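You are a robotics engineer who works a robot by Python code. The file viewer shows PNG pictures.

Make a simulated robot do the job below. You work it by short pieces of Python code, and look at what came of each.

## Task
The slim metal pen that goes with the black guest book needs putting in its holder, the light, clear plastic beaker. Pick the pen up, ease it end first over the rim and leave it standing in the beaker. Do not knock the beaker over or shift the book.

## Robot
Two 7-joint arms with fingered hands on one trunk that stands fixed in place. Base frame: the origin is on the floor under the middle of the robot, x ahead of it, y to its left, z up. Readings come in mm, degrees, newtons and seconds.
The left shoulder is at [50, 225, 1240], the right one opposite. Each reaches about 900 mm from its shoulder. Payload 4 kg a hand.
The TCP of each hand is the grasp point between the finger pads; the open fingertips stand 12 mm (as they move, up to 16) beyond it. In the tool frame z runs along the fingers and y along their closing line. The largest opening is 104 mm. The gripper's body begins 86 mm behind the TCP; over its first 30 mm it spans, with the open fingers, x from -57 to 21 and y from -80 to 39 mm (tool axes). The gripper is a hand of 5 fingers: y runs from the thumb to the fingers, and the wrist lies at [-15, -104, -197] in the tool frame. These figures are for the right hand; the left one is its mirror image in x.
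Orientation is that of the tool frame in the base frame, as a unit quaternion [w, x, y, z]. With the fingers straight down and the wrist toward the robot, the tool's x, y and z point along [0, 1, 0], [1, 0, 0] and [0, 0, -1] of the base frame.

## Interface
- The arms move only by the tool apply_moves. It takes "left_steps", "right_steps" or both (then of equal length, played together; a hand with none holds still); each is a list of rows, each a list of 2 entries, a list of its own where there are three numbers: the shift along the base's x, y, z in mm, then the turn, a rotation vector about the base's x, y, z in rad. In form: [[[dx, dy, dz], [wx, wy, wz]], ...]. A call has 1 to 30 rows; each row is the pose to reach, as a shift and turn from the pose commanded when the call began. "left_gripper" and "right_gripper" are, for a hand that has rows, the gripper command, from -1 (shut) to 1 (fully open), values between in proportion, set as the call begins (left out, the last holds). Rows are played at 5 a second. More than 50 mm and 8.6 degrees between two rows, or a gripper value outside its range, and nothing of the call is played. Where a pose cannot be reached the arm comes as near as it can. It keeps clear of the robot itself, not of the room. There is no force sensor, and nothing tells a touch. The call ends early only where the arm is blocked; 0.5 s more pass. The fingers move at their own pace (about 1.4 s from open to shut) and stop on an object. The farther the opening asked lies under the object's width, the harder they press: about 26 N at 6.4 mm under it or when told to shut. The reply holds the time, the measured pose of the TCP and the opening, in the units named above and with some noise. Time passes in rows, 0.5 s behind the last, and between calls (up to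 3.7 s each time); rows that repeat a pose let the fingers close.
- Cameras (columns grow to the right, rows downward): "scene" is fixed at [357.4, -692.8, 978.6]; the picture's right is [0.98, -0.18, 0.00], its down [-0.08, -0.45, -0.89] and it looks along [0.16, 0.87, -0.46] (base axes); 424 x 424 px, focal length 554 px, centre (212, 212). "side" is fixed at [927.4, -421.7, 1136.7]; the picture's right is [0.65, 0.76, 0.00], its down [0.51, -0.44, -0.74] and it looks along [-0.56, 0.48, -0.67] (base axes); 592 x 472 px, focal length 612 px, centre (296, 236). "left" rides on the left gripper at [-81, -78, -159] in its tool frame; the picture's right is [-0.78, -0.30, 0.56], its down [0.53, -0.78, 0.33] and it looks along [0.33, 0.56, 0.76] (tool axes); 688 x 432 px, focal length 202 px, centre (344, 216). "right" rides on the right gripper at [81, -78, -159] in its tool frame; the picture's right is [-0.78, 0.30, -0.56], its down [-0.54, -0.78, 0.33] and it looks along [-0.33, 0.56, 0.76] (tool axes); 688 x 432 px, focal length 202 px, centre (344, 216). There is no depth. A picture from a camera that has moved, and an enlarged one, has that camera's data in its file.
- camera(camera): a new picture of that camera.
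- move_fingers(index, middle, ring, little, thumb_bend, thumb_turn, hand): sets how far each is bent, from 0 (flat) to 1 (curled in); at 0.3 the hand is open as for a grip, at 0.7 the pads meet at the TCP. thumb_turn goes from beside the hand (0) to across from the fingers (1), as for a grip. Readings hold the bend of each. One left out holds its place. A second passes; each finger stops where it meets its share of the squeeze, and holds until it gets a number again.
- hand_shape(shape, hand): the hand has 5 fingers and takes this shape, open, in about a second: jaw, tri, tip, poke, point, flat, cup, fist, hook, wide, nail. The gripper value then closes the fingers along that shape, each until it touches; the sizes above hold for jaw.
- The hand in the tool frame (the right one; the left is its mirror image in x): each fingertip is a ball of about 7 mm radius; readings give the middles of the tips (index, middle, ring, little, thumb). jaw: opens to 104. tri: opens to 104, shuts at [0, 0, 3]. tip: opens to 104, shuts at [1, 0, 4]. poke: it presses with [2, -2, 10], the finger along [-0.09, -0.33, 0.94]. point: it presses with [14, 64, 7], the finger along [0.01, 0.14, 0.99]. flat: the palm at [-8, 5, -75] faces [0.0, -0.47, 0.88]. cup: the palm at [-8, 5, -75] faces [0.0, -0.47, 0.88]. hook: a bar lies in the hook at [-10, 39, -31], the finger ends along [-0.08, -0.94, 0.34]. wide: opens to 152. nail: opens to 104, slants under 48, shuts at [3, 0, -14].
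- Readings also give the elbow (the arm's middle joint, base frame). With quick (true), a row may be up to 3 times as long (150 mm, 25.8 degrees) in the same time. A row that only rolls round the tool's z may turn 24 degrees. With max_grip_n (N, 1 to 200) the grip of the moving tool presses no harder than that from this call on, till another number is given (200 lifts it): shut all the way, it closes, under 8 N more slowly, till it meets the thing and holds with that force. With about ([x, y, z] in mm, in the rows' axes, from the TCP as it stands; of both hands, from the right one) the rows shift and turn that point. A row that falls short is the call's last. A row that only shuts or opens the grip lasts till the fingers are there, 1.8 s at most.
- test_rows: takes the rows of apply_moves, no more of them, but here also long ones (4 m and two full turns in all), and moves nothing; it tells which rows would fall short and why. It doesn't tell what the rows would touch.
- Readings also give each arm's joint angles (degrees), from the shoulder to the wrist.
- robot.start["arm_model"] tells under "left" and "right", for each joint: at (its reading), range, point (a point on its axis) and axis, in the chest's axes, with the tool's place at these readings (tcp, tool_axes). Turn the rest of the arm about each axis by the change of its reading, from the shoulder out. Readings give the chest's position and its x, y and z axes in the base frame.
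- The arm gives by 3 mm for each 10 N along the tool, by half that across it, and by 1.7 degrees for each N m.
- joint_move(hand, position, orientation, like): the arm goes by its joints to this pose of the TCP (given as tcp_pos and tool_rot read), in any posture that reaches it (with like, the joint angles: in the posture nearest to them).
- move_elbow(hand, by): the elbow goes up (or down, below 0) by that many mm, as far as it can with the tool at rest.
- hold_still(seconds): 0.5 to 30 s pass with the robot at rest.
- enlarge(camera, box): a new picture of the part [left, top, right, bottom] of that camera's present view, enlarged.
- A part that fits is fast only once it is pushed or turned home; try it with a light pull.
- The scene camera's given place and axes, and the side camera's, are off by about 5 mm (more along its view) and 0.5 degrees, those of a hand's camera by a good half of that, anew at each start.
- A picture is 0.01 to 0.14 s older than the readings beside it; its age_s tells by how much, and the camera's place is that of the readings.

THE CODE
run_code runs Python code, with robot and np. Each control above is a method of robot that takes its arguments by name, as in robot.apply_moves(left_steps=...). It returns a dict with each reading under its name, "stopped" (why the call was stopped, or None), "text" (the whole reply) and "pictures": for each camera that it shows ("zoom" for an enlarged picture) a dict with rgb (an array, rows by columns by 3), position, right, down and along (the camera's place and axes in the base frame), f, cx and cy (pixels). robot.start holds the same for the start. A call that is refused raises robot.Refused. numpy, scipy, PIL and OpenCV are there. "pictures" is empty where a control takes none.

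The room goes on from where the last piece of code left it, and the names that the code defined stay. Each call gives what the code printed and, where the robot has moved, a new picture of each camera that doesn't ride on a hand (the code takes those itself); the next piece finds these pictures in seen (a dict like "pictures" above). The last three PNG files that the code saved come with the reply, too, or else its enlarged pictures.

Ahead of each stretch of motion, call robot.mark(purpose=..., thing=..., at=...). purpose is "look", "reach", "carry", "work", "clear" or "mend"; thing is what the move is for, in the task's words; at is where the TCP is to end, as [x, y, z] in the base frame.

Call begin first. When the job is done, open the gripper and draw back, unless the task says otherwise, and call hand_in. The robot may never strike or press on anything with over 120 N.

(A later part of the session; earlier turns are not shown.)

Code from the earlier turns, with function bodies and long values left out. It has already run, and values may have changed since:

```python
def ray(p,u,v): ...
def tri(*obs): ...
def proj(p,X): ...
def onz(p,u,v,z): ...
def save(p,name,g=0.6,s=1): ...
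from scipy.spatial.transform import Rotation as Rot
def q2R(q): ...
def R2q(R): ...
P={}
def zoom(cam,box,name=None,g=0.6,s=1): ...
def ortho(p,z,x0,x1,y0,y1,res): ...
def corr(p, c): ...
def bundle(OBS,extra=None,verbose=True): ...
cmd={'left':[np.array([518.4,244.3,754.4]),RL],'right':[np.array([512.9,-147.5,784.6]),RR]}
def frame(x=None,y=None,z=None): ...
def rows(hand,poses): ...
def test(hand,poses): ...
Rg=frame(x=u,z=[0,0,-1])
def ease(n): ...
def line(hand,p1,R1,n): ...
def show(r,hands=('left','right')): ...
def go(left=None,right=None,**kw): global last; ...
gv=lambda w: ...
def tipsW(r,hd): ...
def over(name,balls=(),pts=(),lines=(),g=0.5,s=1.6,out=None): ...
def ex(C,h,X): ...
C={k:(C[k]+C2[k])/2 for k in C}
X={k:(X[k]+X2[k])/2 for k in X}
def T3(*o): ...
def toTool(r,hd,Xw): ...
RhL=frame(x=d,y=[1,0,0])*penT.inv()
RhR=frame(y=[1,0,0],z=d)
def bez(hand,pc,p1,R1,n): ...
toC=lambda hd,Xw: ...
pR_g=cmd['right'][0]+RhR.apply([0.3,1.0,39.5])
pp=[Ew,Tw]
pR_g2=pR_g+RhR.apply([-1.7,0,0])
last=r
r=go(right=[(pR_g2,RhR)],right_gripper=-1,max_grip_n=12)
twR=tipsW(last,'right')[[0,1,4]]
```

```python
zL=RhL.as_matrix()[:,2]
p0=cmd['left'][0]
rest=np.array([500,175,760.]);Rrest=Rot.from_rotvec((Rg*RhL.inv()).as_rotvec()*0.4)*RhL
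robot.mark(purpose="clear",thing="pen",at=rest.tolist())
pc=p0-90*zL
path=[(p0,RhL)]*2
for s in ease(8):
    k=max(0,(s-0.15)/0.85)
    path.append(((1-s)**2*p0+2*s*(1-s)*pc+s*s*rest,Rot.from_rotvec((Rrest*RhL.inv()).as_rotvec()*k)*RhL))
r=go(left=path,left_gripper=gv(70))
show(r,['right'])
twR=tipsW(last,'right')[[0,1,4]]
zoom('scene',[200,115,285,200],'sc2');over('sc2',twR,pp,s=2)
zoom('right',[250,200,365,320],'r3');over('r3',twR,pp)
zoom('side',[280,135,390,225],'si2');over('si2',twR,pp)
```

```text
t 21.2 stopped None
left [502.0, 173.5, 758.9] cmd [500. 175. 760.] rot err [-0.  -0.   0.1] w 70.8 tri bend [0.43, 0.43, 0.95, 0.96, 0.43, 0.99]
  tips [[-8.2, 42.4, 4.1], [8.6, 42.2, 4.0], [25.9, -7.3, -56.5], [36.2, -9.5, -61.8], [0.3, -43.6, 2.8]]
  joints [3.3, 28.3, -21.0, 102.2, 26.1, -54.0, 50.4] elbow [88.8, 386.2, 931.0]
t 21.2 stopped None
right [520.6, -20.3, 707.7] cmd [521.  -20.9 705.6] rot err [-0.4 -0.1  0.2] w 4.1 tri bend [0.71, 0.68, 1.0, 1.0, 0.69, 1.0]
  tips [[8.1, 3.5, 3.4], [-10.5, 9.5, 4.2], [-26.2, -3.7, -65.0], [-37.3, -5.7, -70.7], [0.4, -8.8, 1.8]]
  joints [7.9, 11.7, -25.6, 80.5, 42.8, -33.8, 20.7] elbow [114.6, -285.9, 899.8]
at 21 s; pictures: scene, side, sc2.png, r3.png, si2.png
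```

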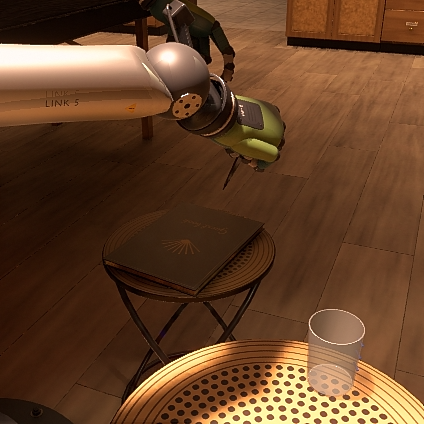

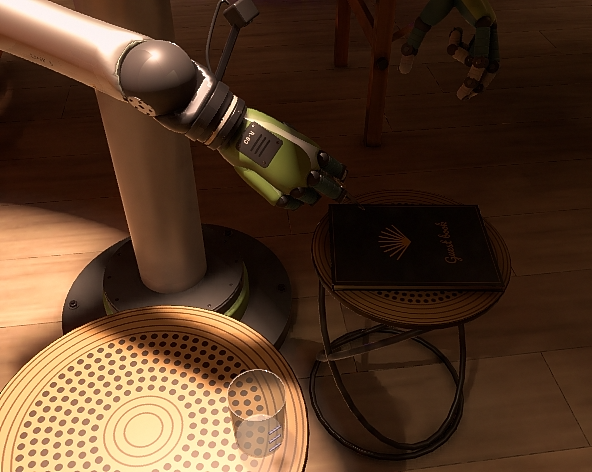

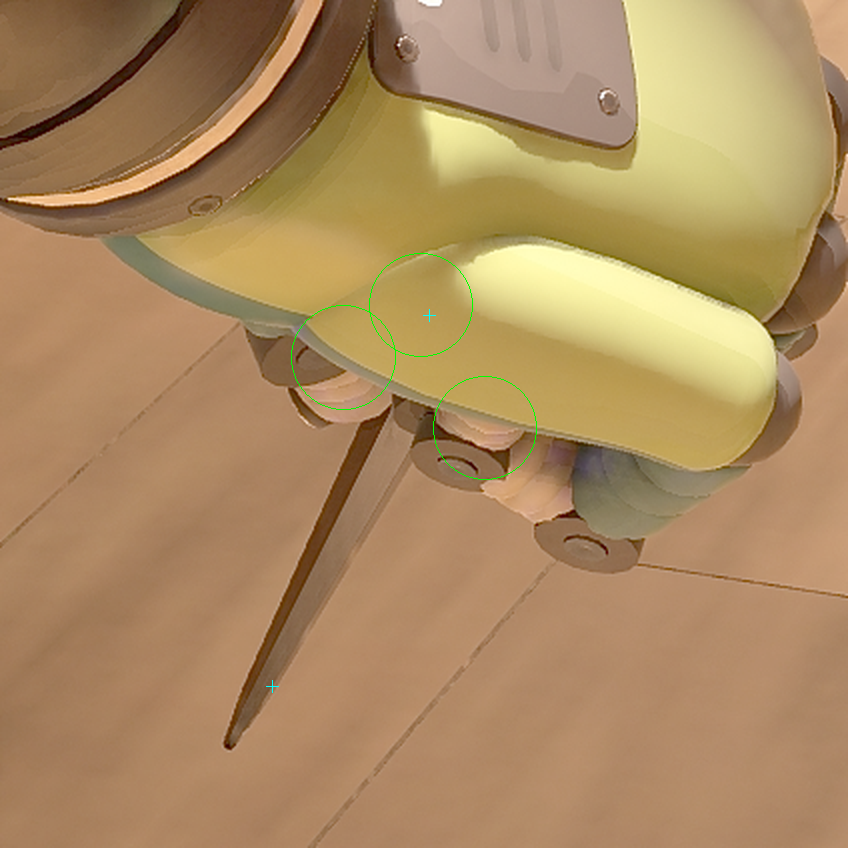

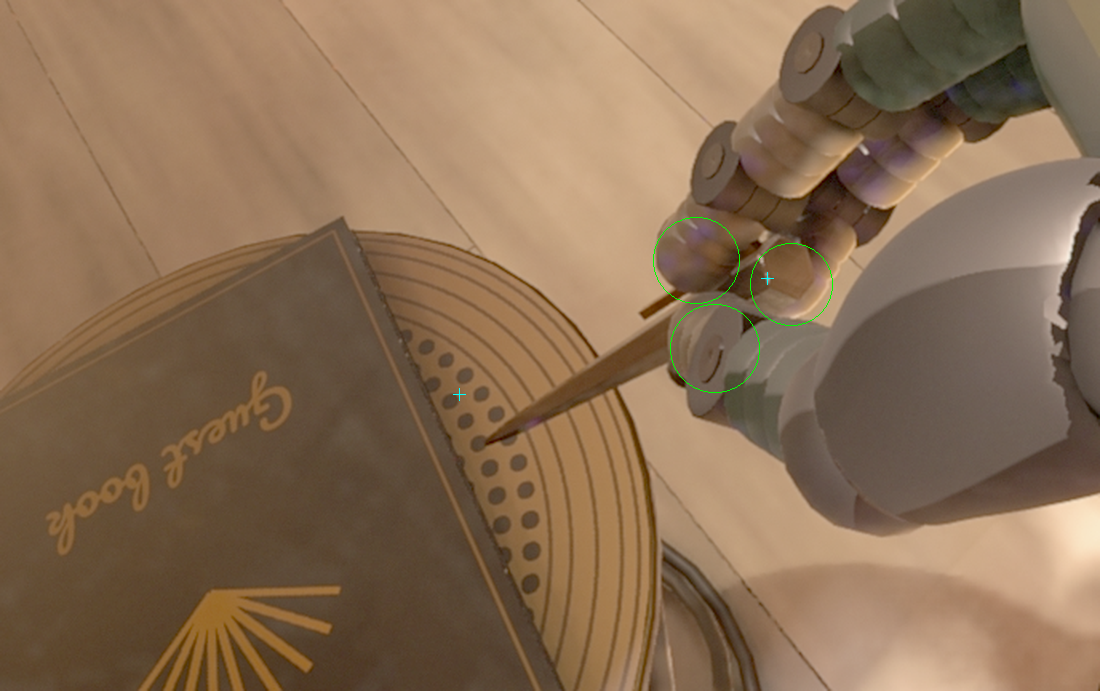

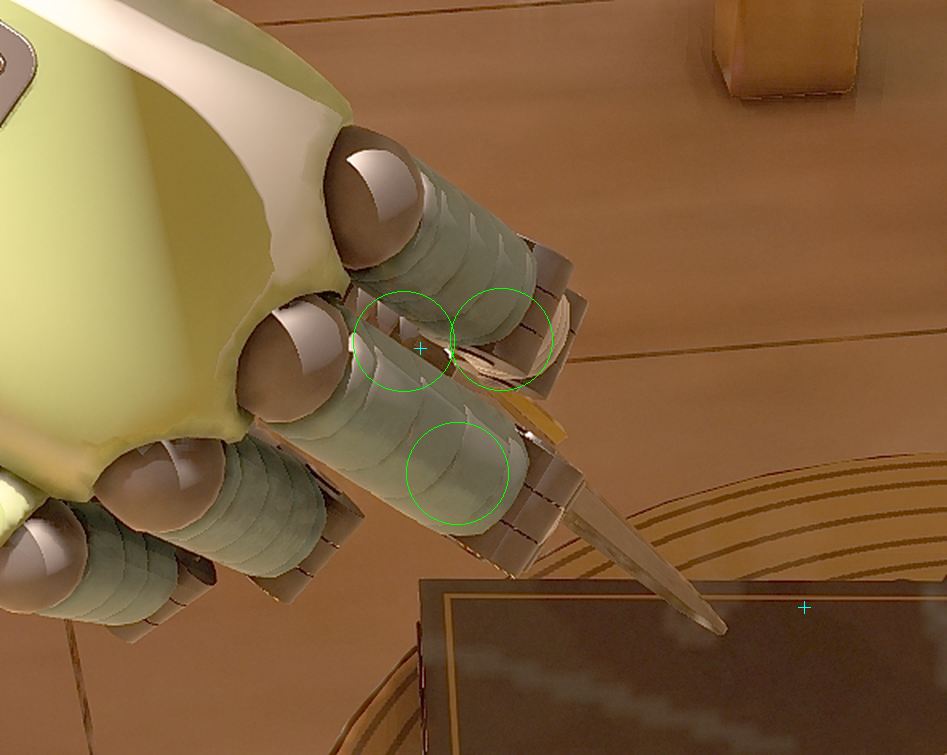

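```python
Tw,res=T3(('sc2',229,747),('si2',725,632),('r3',486,443));tipT=toC('right',Tw);print('tip',Tw,res,tipT.round(1))
print(T3(('sc2',229,747),('si2',725,632)))
# end: on the right-camera ray, 129 mm from the tip
q=corr(P['r3'],C['right']);o,dd=ray(q,787.5/1.6,271.5/1.6)
ts=np.linspace(150,230,801);k=np.argmin(abs(np.linalg.norm(o+ts[:,None]*dd-Tw,axis=1)-129));Ew=o+ts[k]*dd
endT=toC('right',Ew);print('end',Ew,endT.round(1));aT=(tipT-endT)/129;print(aT)
# beaker: circles on the earlier enlarged pictures
def circ(c,r,z,n=60): return [np.array([c[0]+r*np.cos(t),c[1]+r*np.sin(t),z]) for t in np.linspace(0,2*np.pi,n)]
Bc=(X['X_rim']+X['X_bot'])[:2]/2;print(Bc,X['X_rim'],X['X_bot'])
zoom('scene',[295,300,380,400],'b1n');zoom('side',[205,362,310,462],'b2n')
ls=[circ(Bc,33.3,X['X_rim'][2]),circ(Bc,29,X['X_bot'][2])]
over('b1n',lines=ls,g=1,s=2);over('b2n',lines=ls,g=1)
```

```text
tip [511.8  54.1 614.6] [0.5, 0.1, 0.4] [ -7.2  -9.2 117.7]
(array([511.5,  54.7, 614.2]), [0.1, 0.1])
end [524.35252468 -27.80234709 713.48638588] [  0.4   3.4 -10.5]
[-0.05845557 -0.09730639  0.99362939]
[ 602.45983023 -200.08933601] [ 602.36151689 -200.11168924  538.24544331] [ 602.55814357 -200.06698279  449.99952647]
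at 21 s; pictures: b1n.png, b2n.png
```

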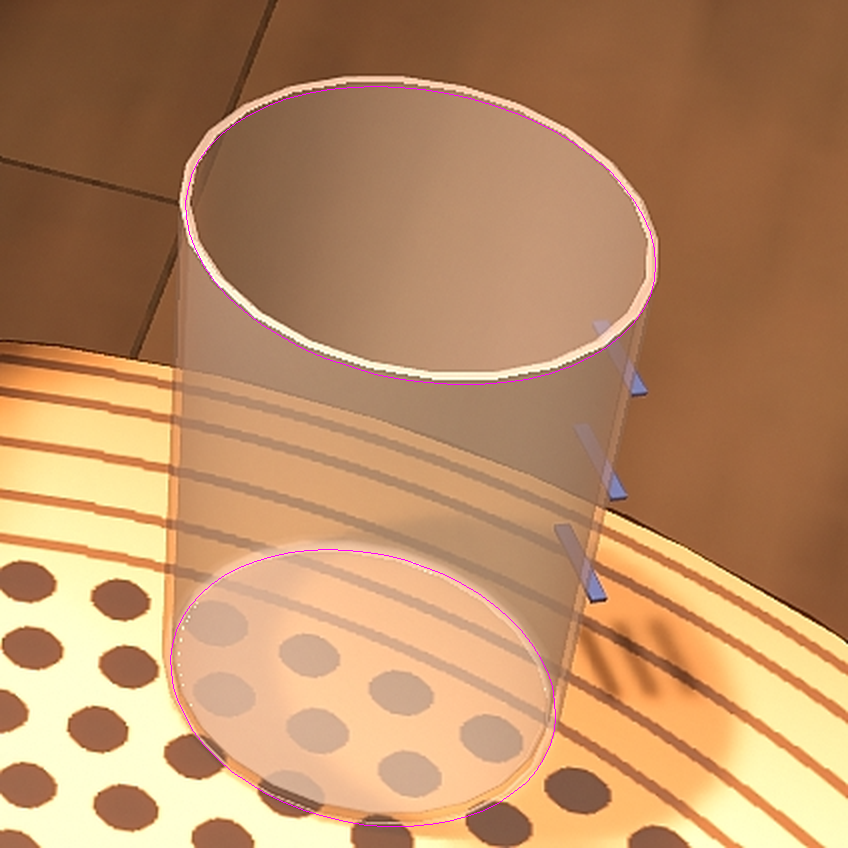

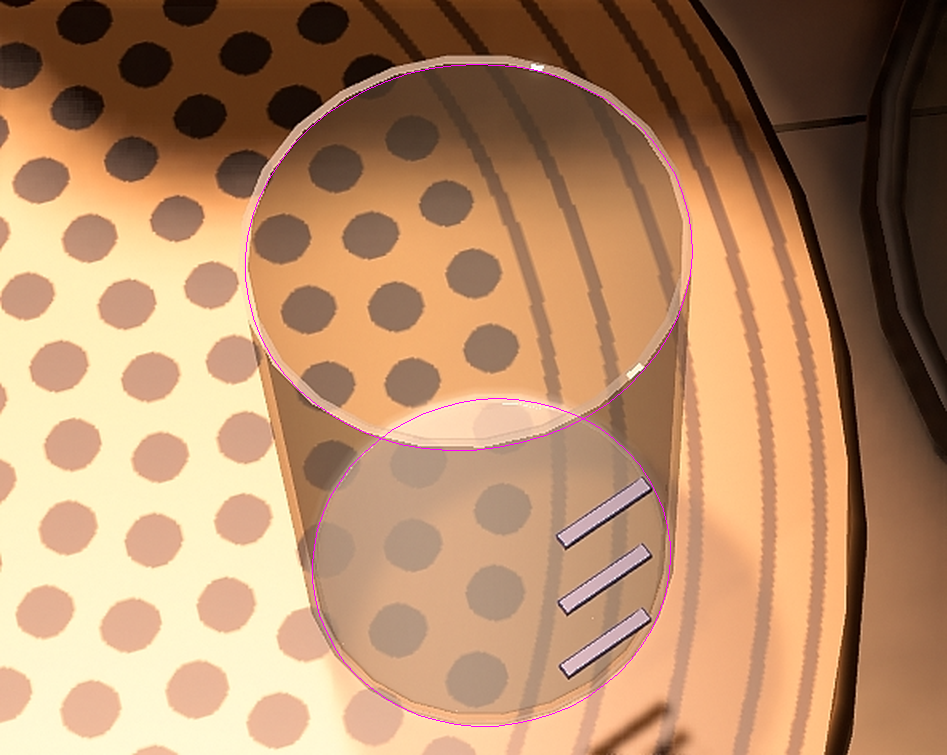

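```python
ZR,ZF=539.4,453.0
def penpose(tip,theta):
    th=np.radians(theta)
    dw=np.array([np.sin(th),0,-np.cos(th)])
    R=frame(y=[1,0,0],z=dw)*frame(y=[-0.12,1,0],z=aT).inv()
    return (np.array(tip,float)-R.apply(tipT),R)
above=penpose([Bc[0]-3,Bc[1],566],12)
final=penpose([Bc[0]+23,Bc[1],ZF+1],27)
path=bez('right',(cmd['right'][0]+above[0])/2+[0,-40,22],above[0],above[1],12)
print([ (p+R.apply(tipT)).round(0).tolist() for p,R in path])
t=test('right',path+[final]);print(t,final[0])
if t.startswith('every'):
    robot.mark(purpose="carry",thing="pen",at=final[0].round(0).tolist())
    r=go(right=path)
    twR=tipsW(last,'right')[[0,1,4]]
    pp=[cmd['right'][0]+cmd['right'][1].apply(v) for v in (tipT,endT)]
    ls=[circ(Bc,33.5,ZR),circ(Bc,28.5,ZF)]
    zoom('scene',[265,175,415,345],'sc2');over('sc2',twR,pp,ls,s=2,g=0.7)
    zoom('right',[230,200,365,330],'r3');over('r3',twR,pp,ls,g=0.9)
    zoom('side',[170,255,340,430],'si2');over('si2',twR,pp,ls,g=0.8)
```

```text
[[515.0, 40.0, 613.0], [521.0, 20.0, 611.0], [527.0, -4.0, 607.0], [536.0, -32.0, 603.0], [545.0, -62.0, 599.0], [555.0, -91.0, 593.0], [564.0, -118.0, 588.0], [574.0, -143.0, 582.0], [582.0, -164.0, 577.0], [590.0, -180.0, 572.0], [596.0, -192.0, 569.0], [599.0, -200.0, 566.0]]
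every row is in reach [ 569.70800669 -200.11461228  558.29017377]
t 24.0 stopped None
right [573.0, -199.8, 681.0] cmd [ 572.6 -200.1  681.2] rot err [-0.2 -0.2 -0.2] w 3.2 tri bend [0.71, 0.68, 1.0, 1.0, 0.68, 1.0]
  tips [[8.1, 3.5, 3.4], [-7.6, 10.3, 3.9], [-26.2, -3.7, -65.0], [-37.3, -5.7, -70.7], [0.4, -8.8, 1.8]]
  joints [5.8, 16.5, -18.7, 80.6, 6.6, -27.3, 15.5] elbow [102.9, -320.6, 904.0]
at 24 s; pictures: scene, side, sc2.png, r3.png, si2.png
```

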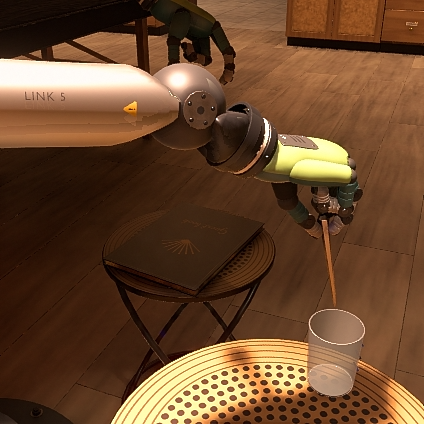

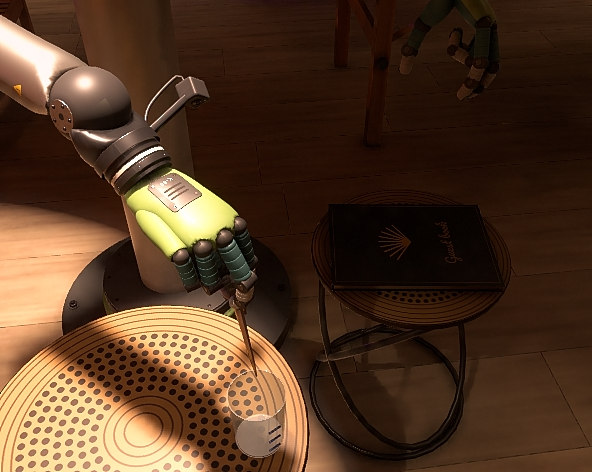

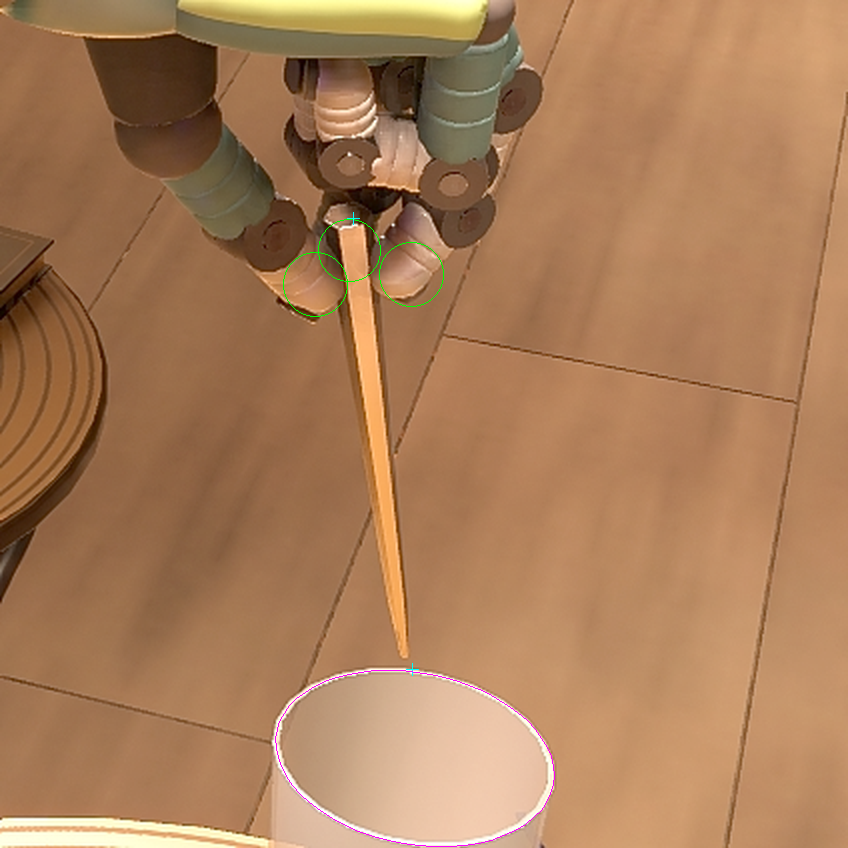

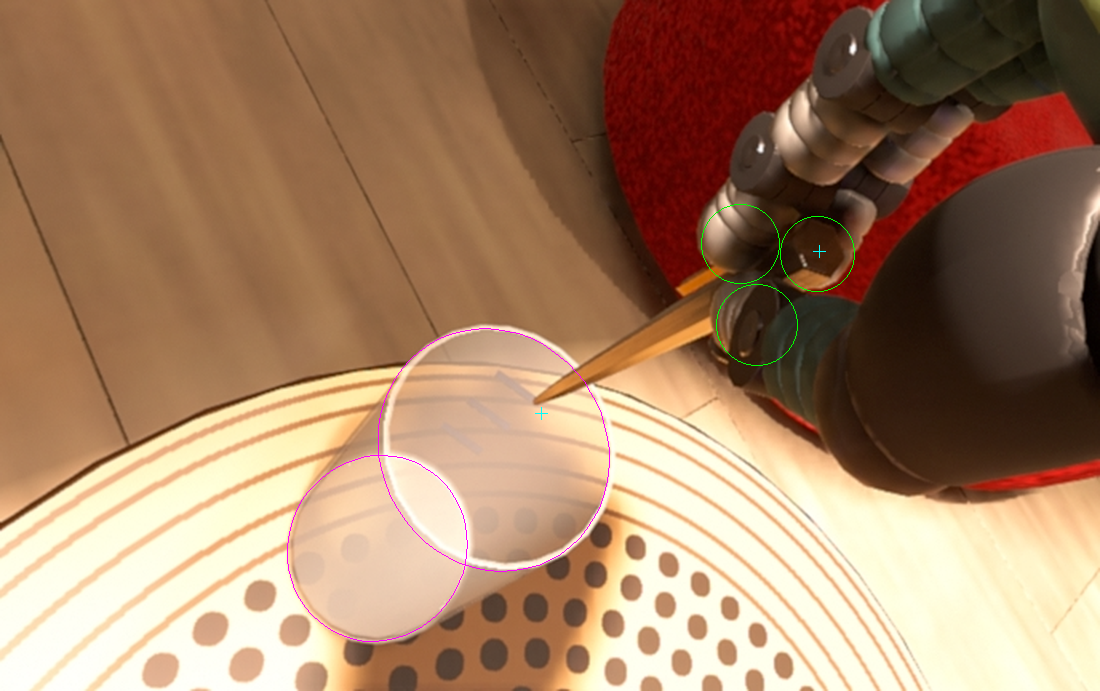

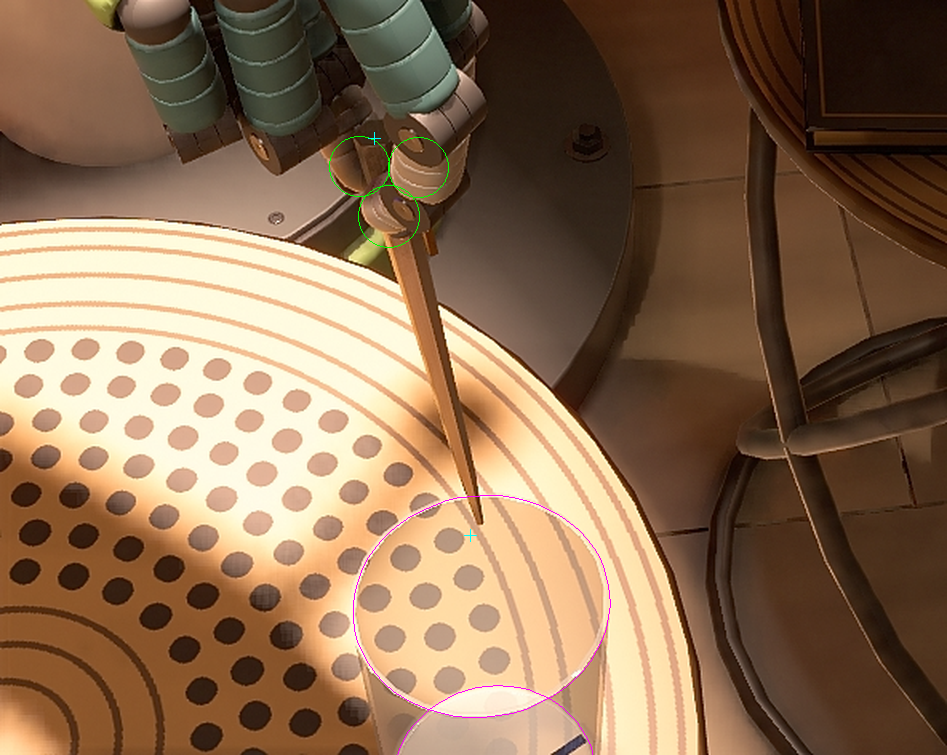

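```python
Tw,res=T3(('sc2',404,657),('si2',480,524));print('tip',Tw,res,T3(('sc2',404,657),('si2',480,524),('r3',535,403)))
Ew,res=T3(('sc2',345,215),('r3',815,254));print('end',Ew,res,np.linalg.norm(Tw-Ew))
tipT=toC('right',Tw);endT=toC('right',Ew);aT=(tipT-endT)/np.linalg.norm(tipT-endT);print(tipT,endT,aT)
rim=np.array(circ(Bc,33,ZR,180))
def clear(p,R,tips):
    tip=p+R.apply(tipT);dw=R.apply(aT)
    s=np.clip((tip-rim)@dw,0,129);dist=np.linalg.norm(rim-(tip-s[:,None]*dw),axis=1)-(1.5+3.4*s/129)-0.7
    f=[np.linalg.norm(rim-(p+R.apply(t)),axis=1).min()-8.7 for t in tips]
    return tip.round(1).tolist(),round(dist.min(),1),np.round(f,1).tolist()
th0=np.degrees(np.arccos(-cmd['right'][1].apply(aT)[2]));print(th0)
tipEnd=np.array([Bc[0]+22.5,Bc[1],ZF+4])
final=penpose(tipEnd,26)
p0,R0=cmd['right'];rv=(final[1]*R0.inv()).as_rotvec()
ins=[]
for s in ease(11):
    R=Rot.from_rotvec(rv*s)*R0;tip=Tw+(tipEnd-Tw)*s
    ins.append((tip-R.apply(tipT),R))
    print(clear(*ins[-1],np.array(last['right_fingertips'])[[0,1,4]]))
print(test('right',ins))
```

```text
tip [ 598.8 -196.2  566.6] [0.0, 0.0] (array([ 599.2, -196.8,  567.5]), [0.7, 0.3, 0.6])
end [ 571.  -199.3  692.7] [0.1, 0.1] 129.16524300290695
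[ -3.21703171  -9.18177298 117.18586165] [  1.38166534   2.04997345 -11.40791681] [-0.03560321 -0.08695641  0.99557571]
12.507193634793841
([600.1, -196.4, 561.3], np.float64(33.8), [125.6, 127.5, 123.1])
([601.9, -196.7, 553.4], np.float64(30.5), [117.3, 119.3, 114.6])
([604.4, -197.0, 543.3], np.float64(27.5), [106.6, 108.9, 103.7])
([607.2, -197.4, 531.4], np.float64(26.5), [94.0, 96.6, 90.8])
([610.3, -197.9, 518.5], np.float64(27.5), [80.1, 83.1, 76.6])
([613.5, -198.4, 505.1], np.float64(26.0), [65.7, 69.1, 61.9])
([616.6, -198.8, 492.2], np.float64(22.5), [51.7, 55.6, 47.6])
([619.4, -199.3, 480.3], np.float64(18.6), [38.8, 43.2, 34.4])
([621.8, -199.6, 470.2], np.float64(14.7), [27.9, 32.8, 23.2])
([623.7, -199.9, 462.3], np.float64(11.4), [19.3, 24.8, 14.4])
([625.0, -200.1, 457.0], np.float64(9.0), [13.6, 19.7, 8.5])
every row is in reach
at 24 s; pictures: scene, side
```

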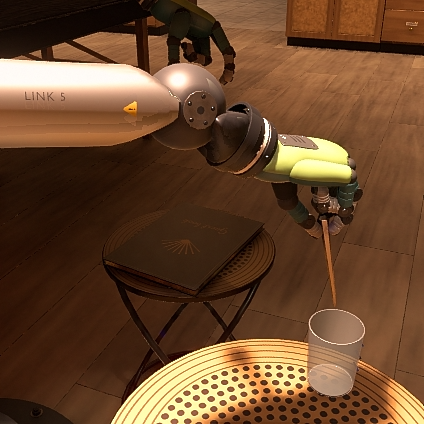

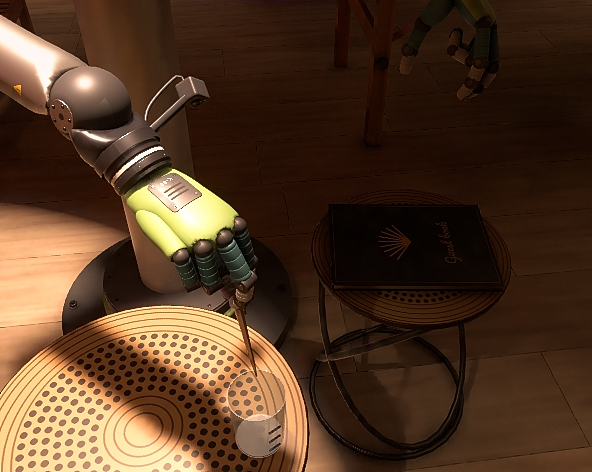

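```python
robot.mark(purpose="carry",thing="pen",at=ins[-1][0].round(0).tolist())
r=go(right=ins)
twR=tipsW(last,'right')[[0,1,4]]
pp=[cmd['right'][0]+cmd['right'][1].apply(v) for v in (tipT,endT)]
zoom('scene',[275,280,385,400],'sc2');over('sc2',twR,pp,ls,s=2,g=0.8)
zoom('right',[240,200,365,330],'r3');over('r3',twR,pp,ls,g=0.9)
zoom('side',[190,345,310,465],'si2');over('si2',twR,pp,ls,g=0.8)
```

```text
t 26.6 stopped None
right [572.3, -200.1, 562.9] cmd [ 572.6 -201.2  562.3] rot err [-0.1  0.1  0.1] w 3.7 tri bend [0.71, 0.69, 1.0, 1.0, 0.69, 1.0]
  tips [[8.1, 3.5, 3.4], [-10.4, 9.4, 3.0], [-26.2, -3.7, -65.0], [-37.3, -5.7, -70.7], [0.4, -8.8, 1.8]]
  joints [11.7, 4.1, -8.6, 39.9, -4.1, 16.7, 8.1] elbow [139.6, -243.8, 901.2]
at 27 s; pictures: scene, side, sc2.png, r3.png, si2.png
```

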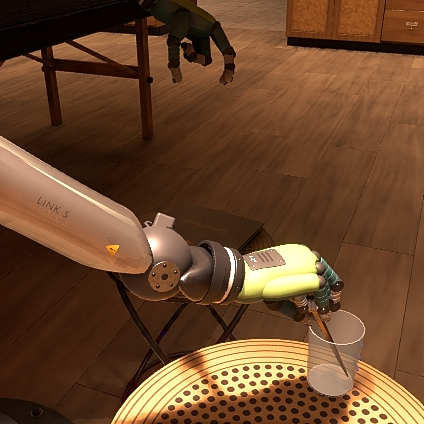

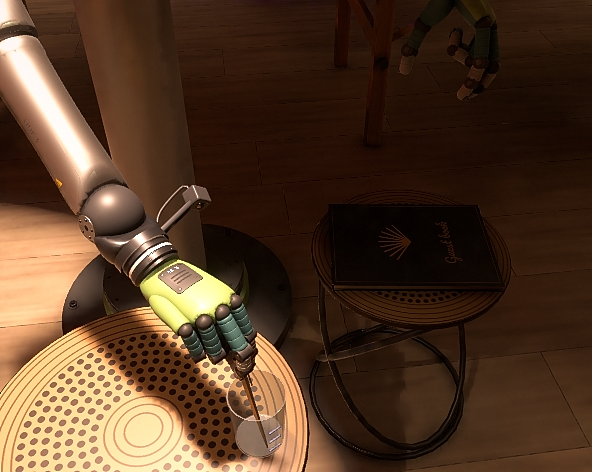

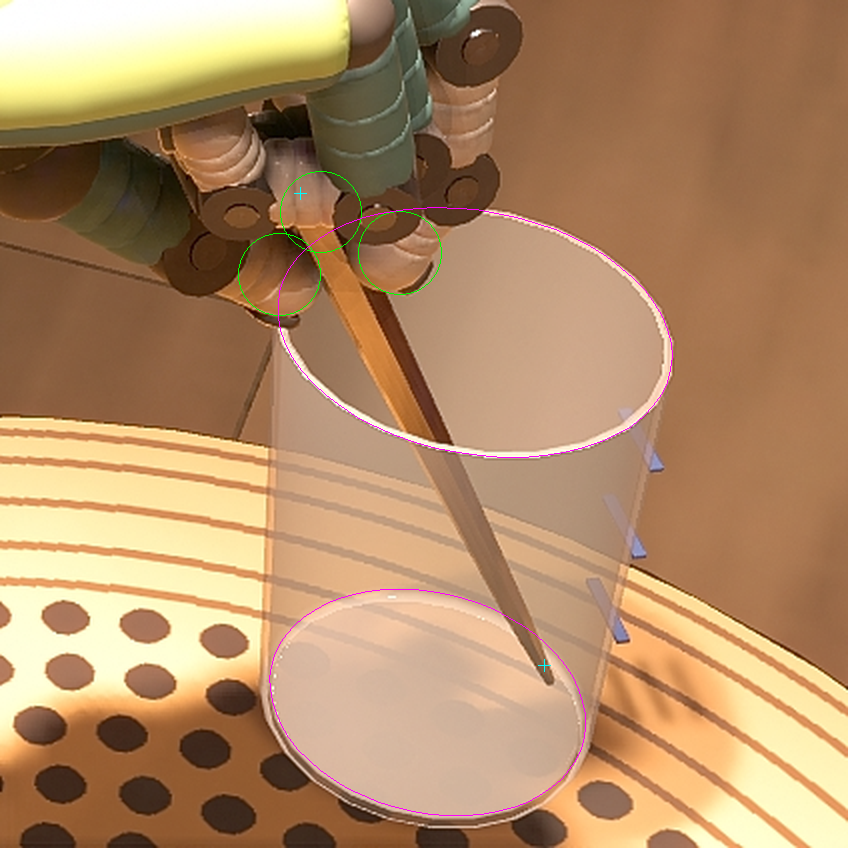

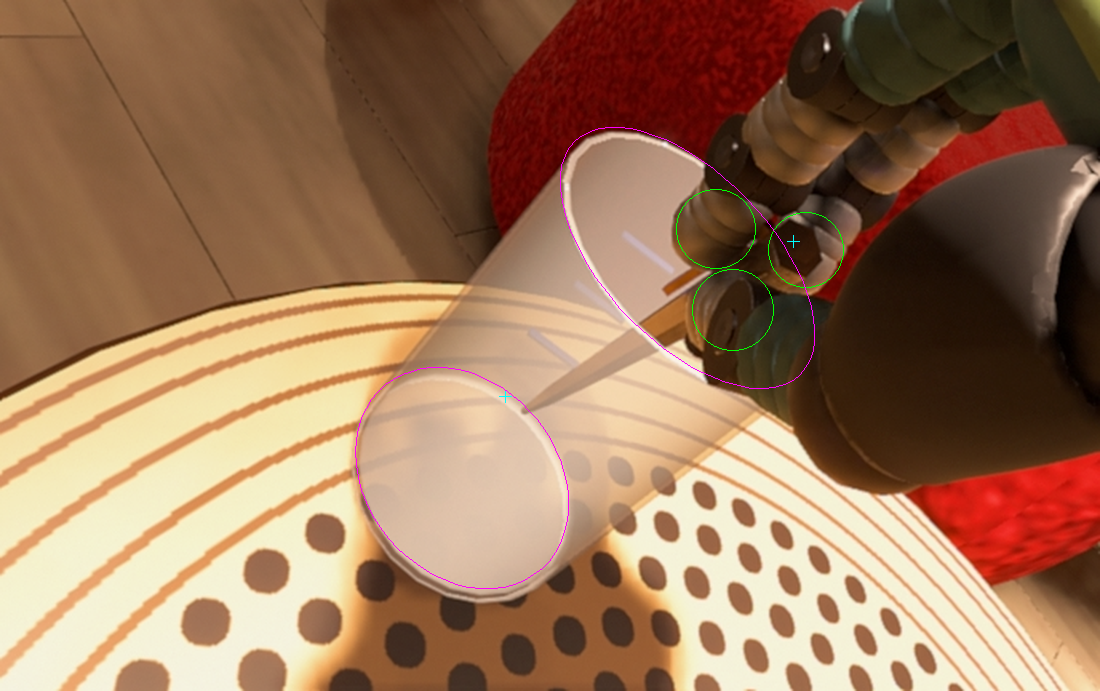

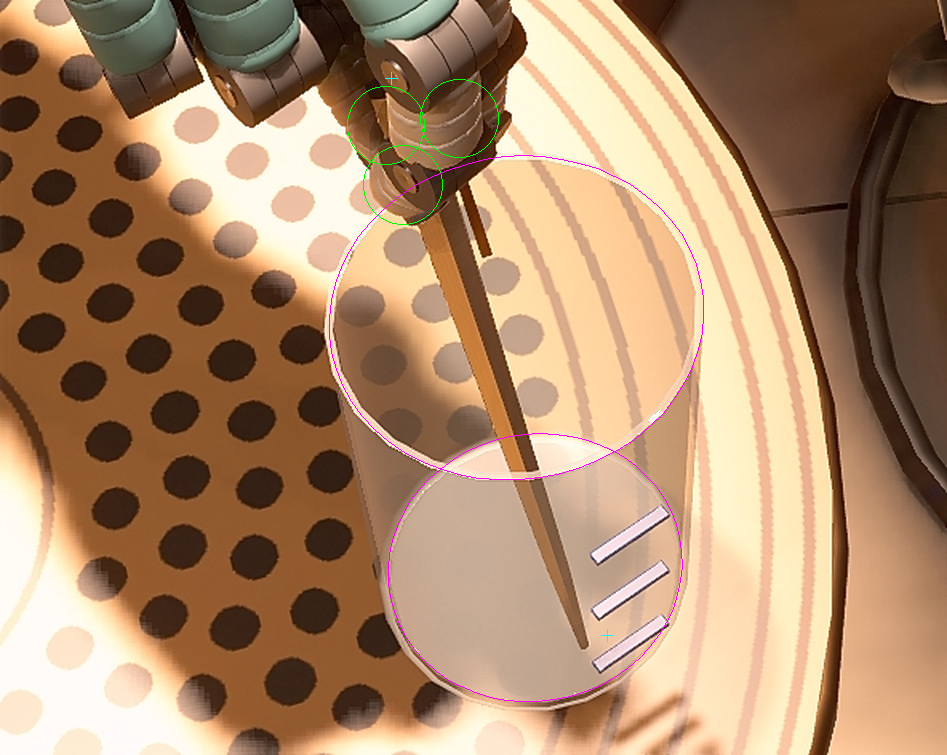

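```python
Tw,res=T3(('sc2',550,683),('si2',585,648));print('tip',Tw,res,T3(('sc2',550,683),('si2',585,648),('r3',523,412)))
q=corr(P['r3'],C['right']);o,dd=ray(q,797.5/1.6,247.5/1.6)
ts=np.linspace(150,230,801);k=np.argmin(abs(np.linalg.norm(o+ts[:,None]*dd-Tw,axis=1)-129.2));Ew=o+ts[k]*dd
print('end',Ew)
tipT=toC('right',Tw);endT=toC('right',Ew);aT=(tipT-endT)/np.linalg.norm(tipT-endT);print(tipT,endT,aT)
print(np.degrees(np.arccos(-cmd['right'][1].apply(aT)[2])),cmd['right'][1].apply(aT))
print(clear(*cmd['right'],np.array(last['right_fingertips'])[[0,1,4]]))
print(twR)
```

```text
tip [ 624.3 -204.7  456.9] [0.2, 0.2] (array([ 624. , -205.4,  457.3]), [0.4, 0.7, 0.9])
end [ 567.68371286 -201.21130135  572.97304246]
[ -7.70493041 -10.34312858 116.72367476] [  0.35364367   1.29878346 -11.68992047] [-0.06237681 -0.09011338  0.99397621]
26.04427227766401 [ 0.4382343  -0.02700402 -0.89845505]
([624.3, -204.7, 456.9], np.float64(8.3), [13.6, 19.1, 8.5])
[[ 575.98214524 -191.49199087  561.57184893]
 [ 583.15095619 -209.14273922  565.35063608]
 [ 565.66737184 -200.68577046  556.85805357]]
at 27 s; pictures: none, as the robot has not moved
```

```python
p0,R0=cmd['right']
tipEnd=np.array([625.2,-204.0,453.6]);rv=np.array([0,-np.radians(1.5),0])
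fin=[]
for s in (0.45,0.85,1.0):
    R=Rot.from_rotvec(rv*s)*R0;tip=Tw+(tipEnd-Tw)*s;fin.append((tip-R.apply(tipT),R))
print(clear(*fin[-1],np.array(last['right_fingertips'])[[0,1,4]]),np.degrees(np.arccos(-fin[-1][1].apply(aT)[2])))
robot.mark(purpose="carry",thing="pen",at=fin[-1][0].round(0).tolist())
r=go(right=fin)
twR=tipsW(last,'right')[[0,1,4]]
pp=[cmd['right'][0]+cmd['right'][1].apply(v) for v in (tipT,endT)]
zoom('scene',[275,280,385,400],'sc2');over('sc2',twR,pp,ls,s=2,g=0.8)
zoom('side',[190,345,310,465],'si2');over('si2',twR,pp,ls,g=0.8)
```

```text
([625.2, -204.0, 453.6], np.float64(4.9), [8.7, 14.5, 4.3]) 27.54157627414437
t 27.4 stopped None
right [571.5, -200.7, 557.7] cmd [ 570.7 -200.5  557.6] rot err [ 0.1  0.3 -0.2] w 3.7 tri bend [0.71, 0.69, 1.0, 1.0, 0.69, 1.0]
  tips [[8.1, 3.5, 3.4], [-10.4, 9.4, 3.0], [-26.2, -3.7, -65.0], [-37.3, -5.7, -70.7], [0.4, -8.8, 1.8]]
  joints [12.8, 3.6, -8.1, 36.2, -4.0, 20.7, 7.5] elbow [148.9, -242.9, 902.8]
at 27 s; pictures: scene, side, sc2.png, si2.png
```

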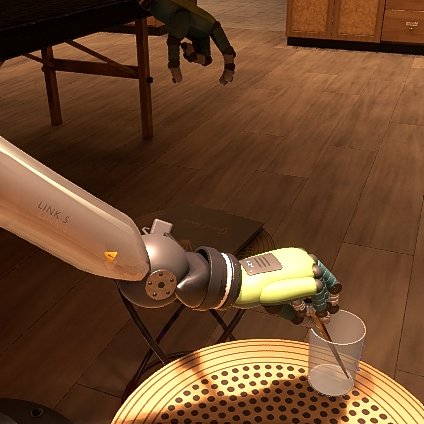

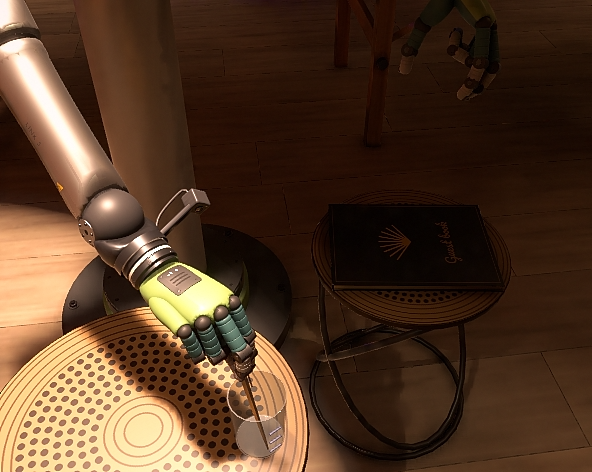

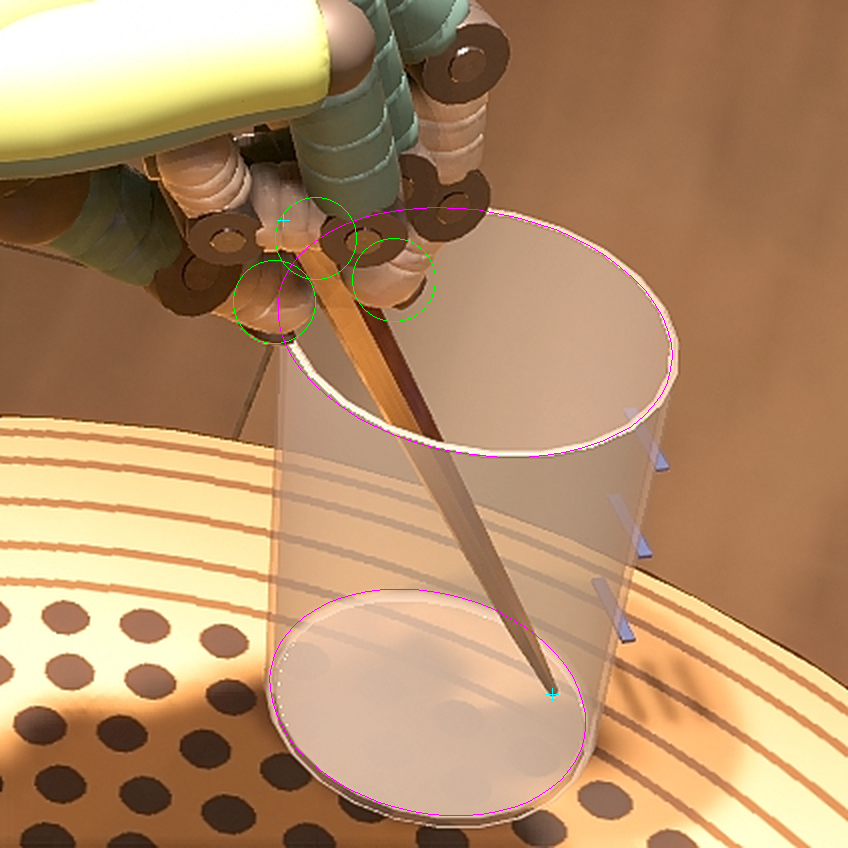

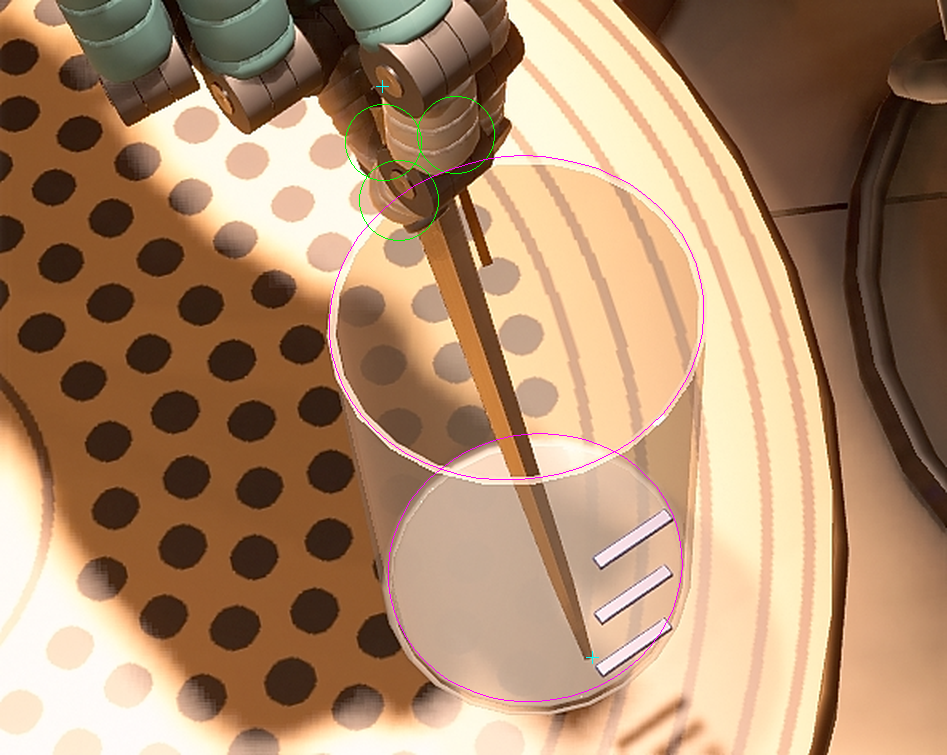

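```python
p0,R0=cmd['right']
robot.mark(purpose="clear",thing="pen",at=p0.round(0).tolist())
r=go(right=[(p0,R0)],right_gripper=gv(42))
twR=tipsW(last,'right')[[0,1,4]]
zoom('scene',[275,280,385,400],'sc2');over('sc2',twR,pp,ls,s=2,g=0.8)
zoom('right',[240,200,365,330],'r3');over('r3',twR,pp,ls,g=0.9)
zoom('side',[190,345,310,465],'si2');over('si2',twR,pp,ls,g=0.8)
```

```text
t 29.2 stopped None
right [571.5, -200.5, 557.7] cmd [ 570.7 -200.5  557.6] rot err [-0.  -0.1 -0.1] w 41.8 tri bend [0.54, 0.54, 0.95, 0.97, 0.54, 1.0]
  tips [[8.2, 27.9, 4.0], [-9.1, 28.9, 3.8], [-25.4, -7.7, -55.8], [-36.9, -8.3, -62.2], [-0.5, -28.5, 3.6]]
  joints [12.9, 3.5, -7.8, 35.7, -4.1, 21.5, 7.1] elbow [148.9, -242.9, 902.8]
at 29 s; pictures: scene, side, sc2.png, r3.png, si2.png
```

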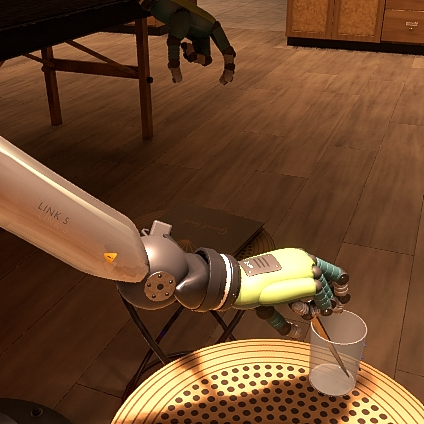

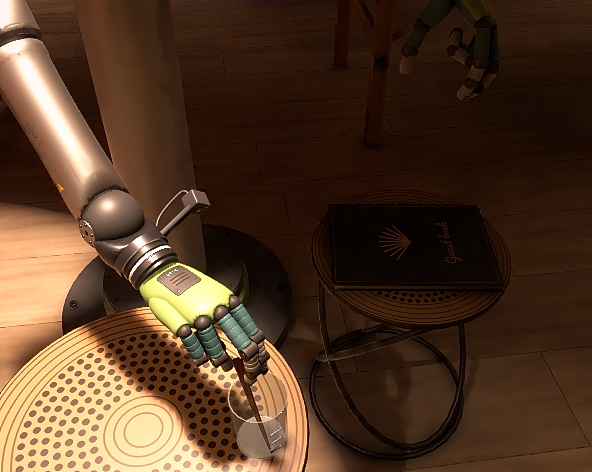

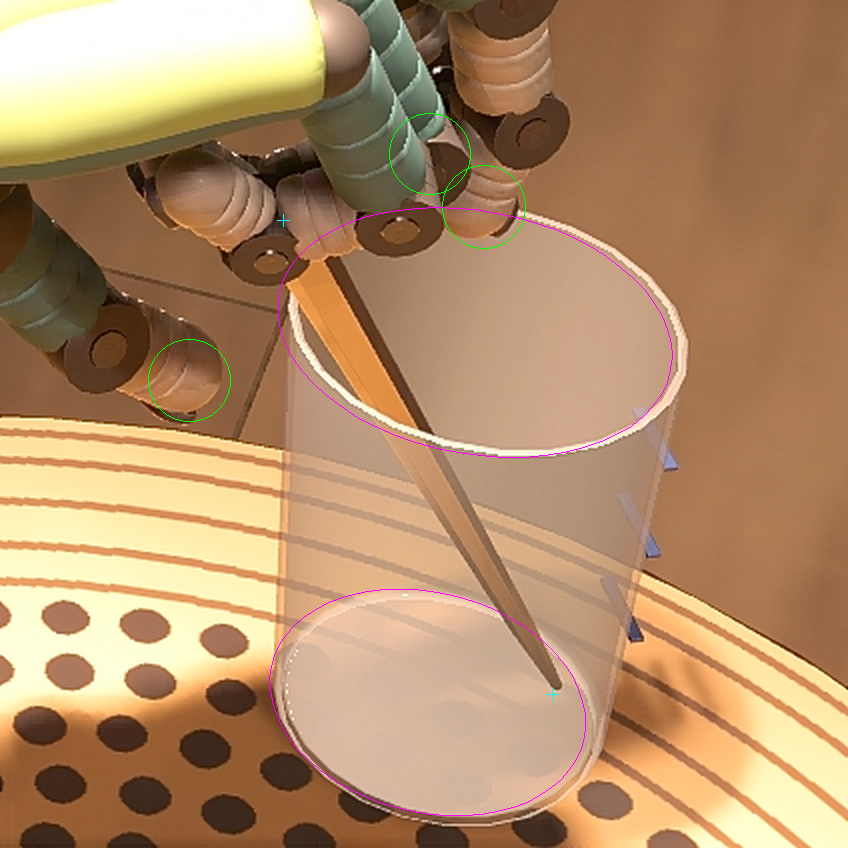

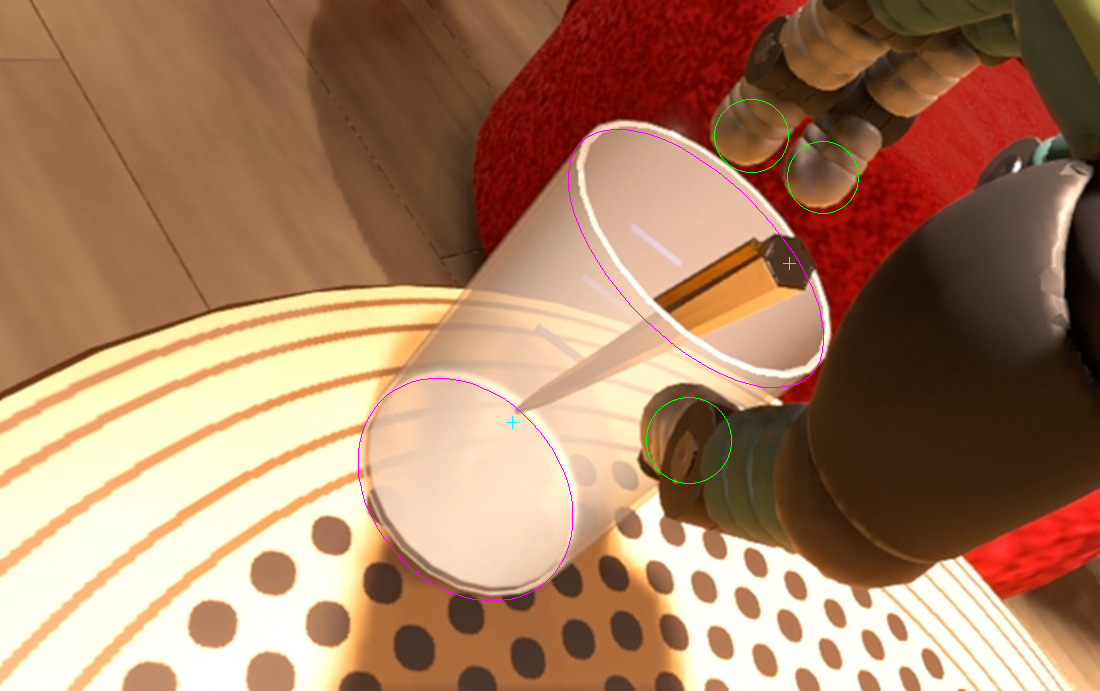

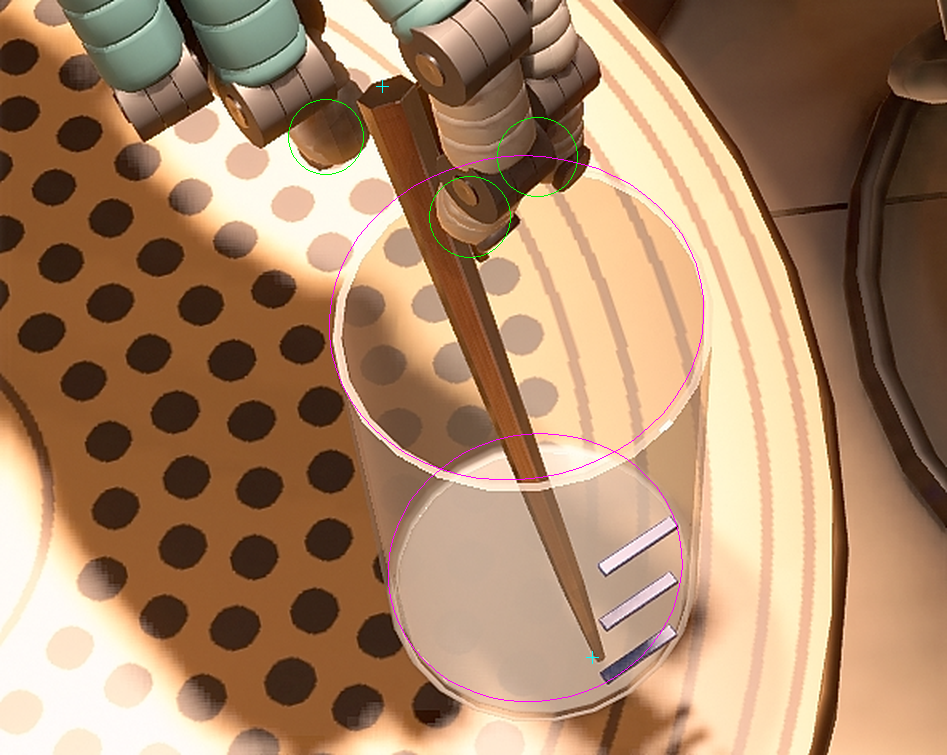

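```python
p0,R0=cmd['right'];zR=R0.as_matrix()[:,2]
rest=np.array([500,-195,725.])
robot.mark(purpose="clear",thing="pen",at=rest.tolist())
R1=Rot.from_rotvec([0,np.radians(14),0])*R0
path=[]
for s in ease(9):
    k=max(0,(s-0.2)/0.8)
    path.append(((1-s)**2*p0+2*s*(1-s)*(p0-85*zR)+s*s*rest,Rot.from_rotvec(np.array([0,np.radians(14),0])*k)*R0))
r=go(right=path,right_gripper=1)
zoom('scene',[275,280,385,400],'sc2');over('sc2',[],[],ls,s=2,g=0.8)
zoom('side',[190,345,310,465],'si2');over('si2',[],[],ls,g=0.8)
zoom('side',[305,170,520,340],'si3');over('si3',[],[X[k] for k in X if k[0]=='B'],g=0.55)
```

```text
t 31.5 stopped None
right [500.8, -194.0, 726.6] cmd [ 500. -195.  725.] rot err [ 0.  0. -0.] w 103.3 tri bend [0.31, 0.3, 0.95, 0.96, 0.3, 0.97]
  tips [[9.2, 56.6, 2.8], [-9.1, 59.0, 4.3], [-24.5, -7.2, -56.3], [-36.9, -8.3, -62.2], [-0.1, -60.0, 2.7]]
  joints [-8.1, 14.9, -12.6, 101.1, 2.2, -35.1, 13.2] elbow [23.6, -310.9, 902.1]
at 31 s; pictures: scene, side, sc2.png, si2.png, si3.png
```

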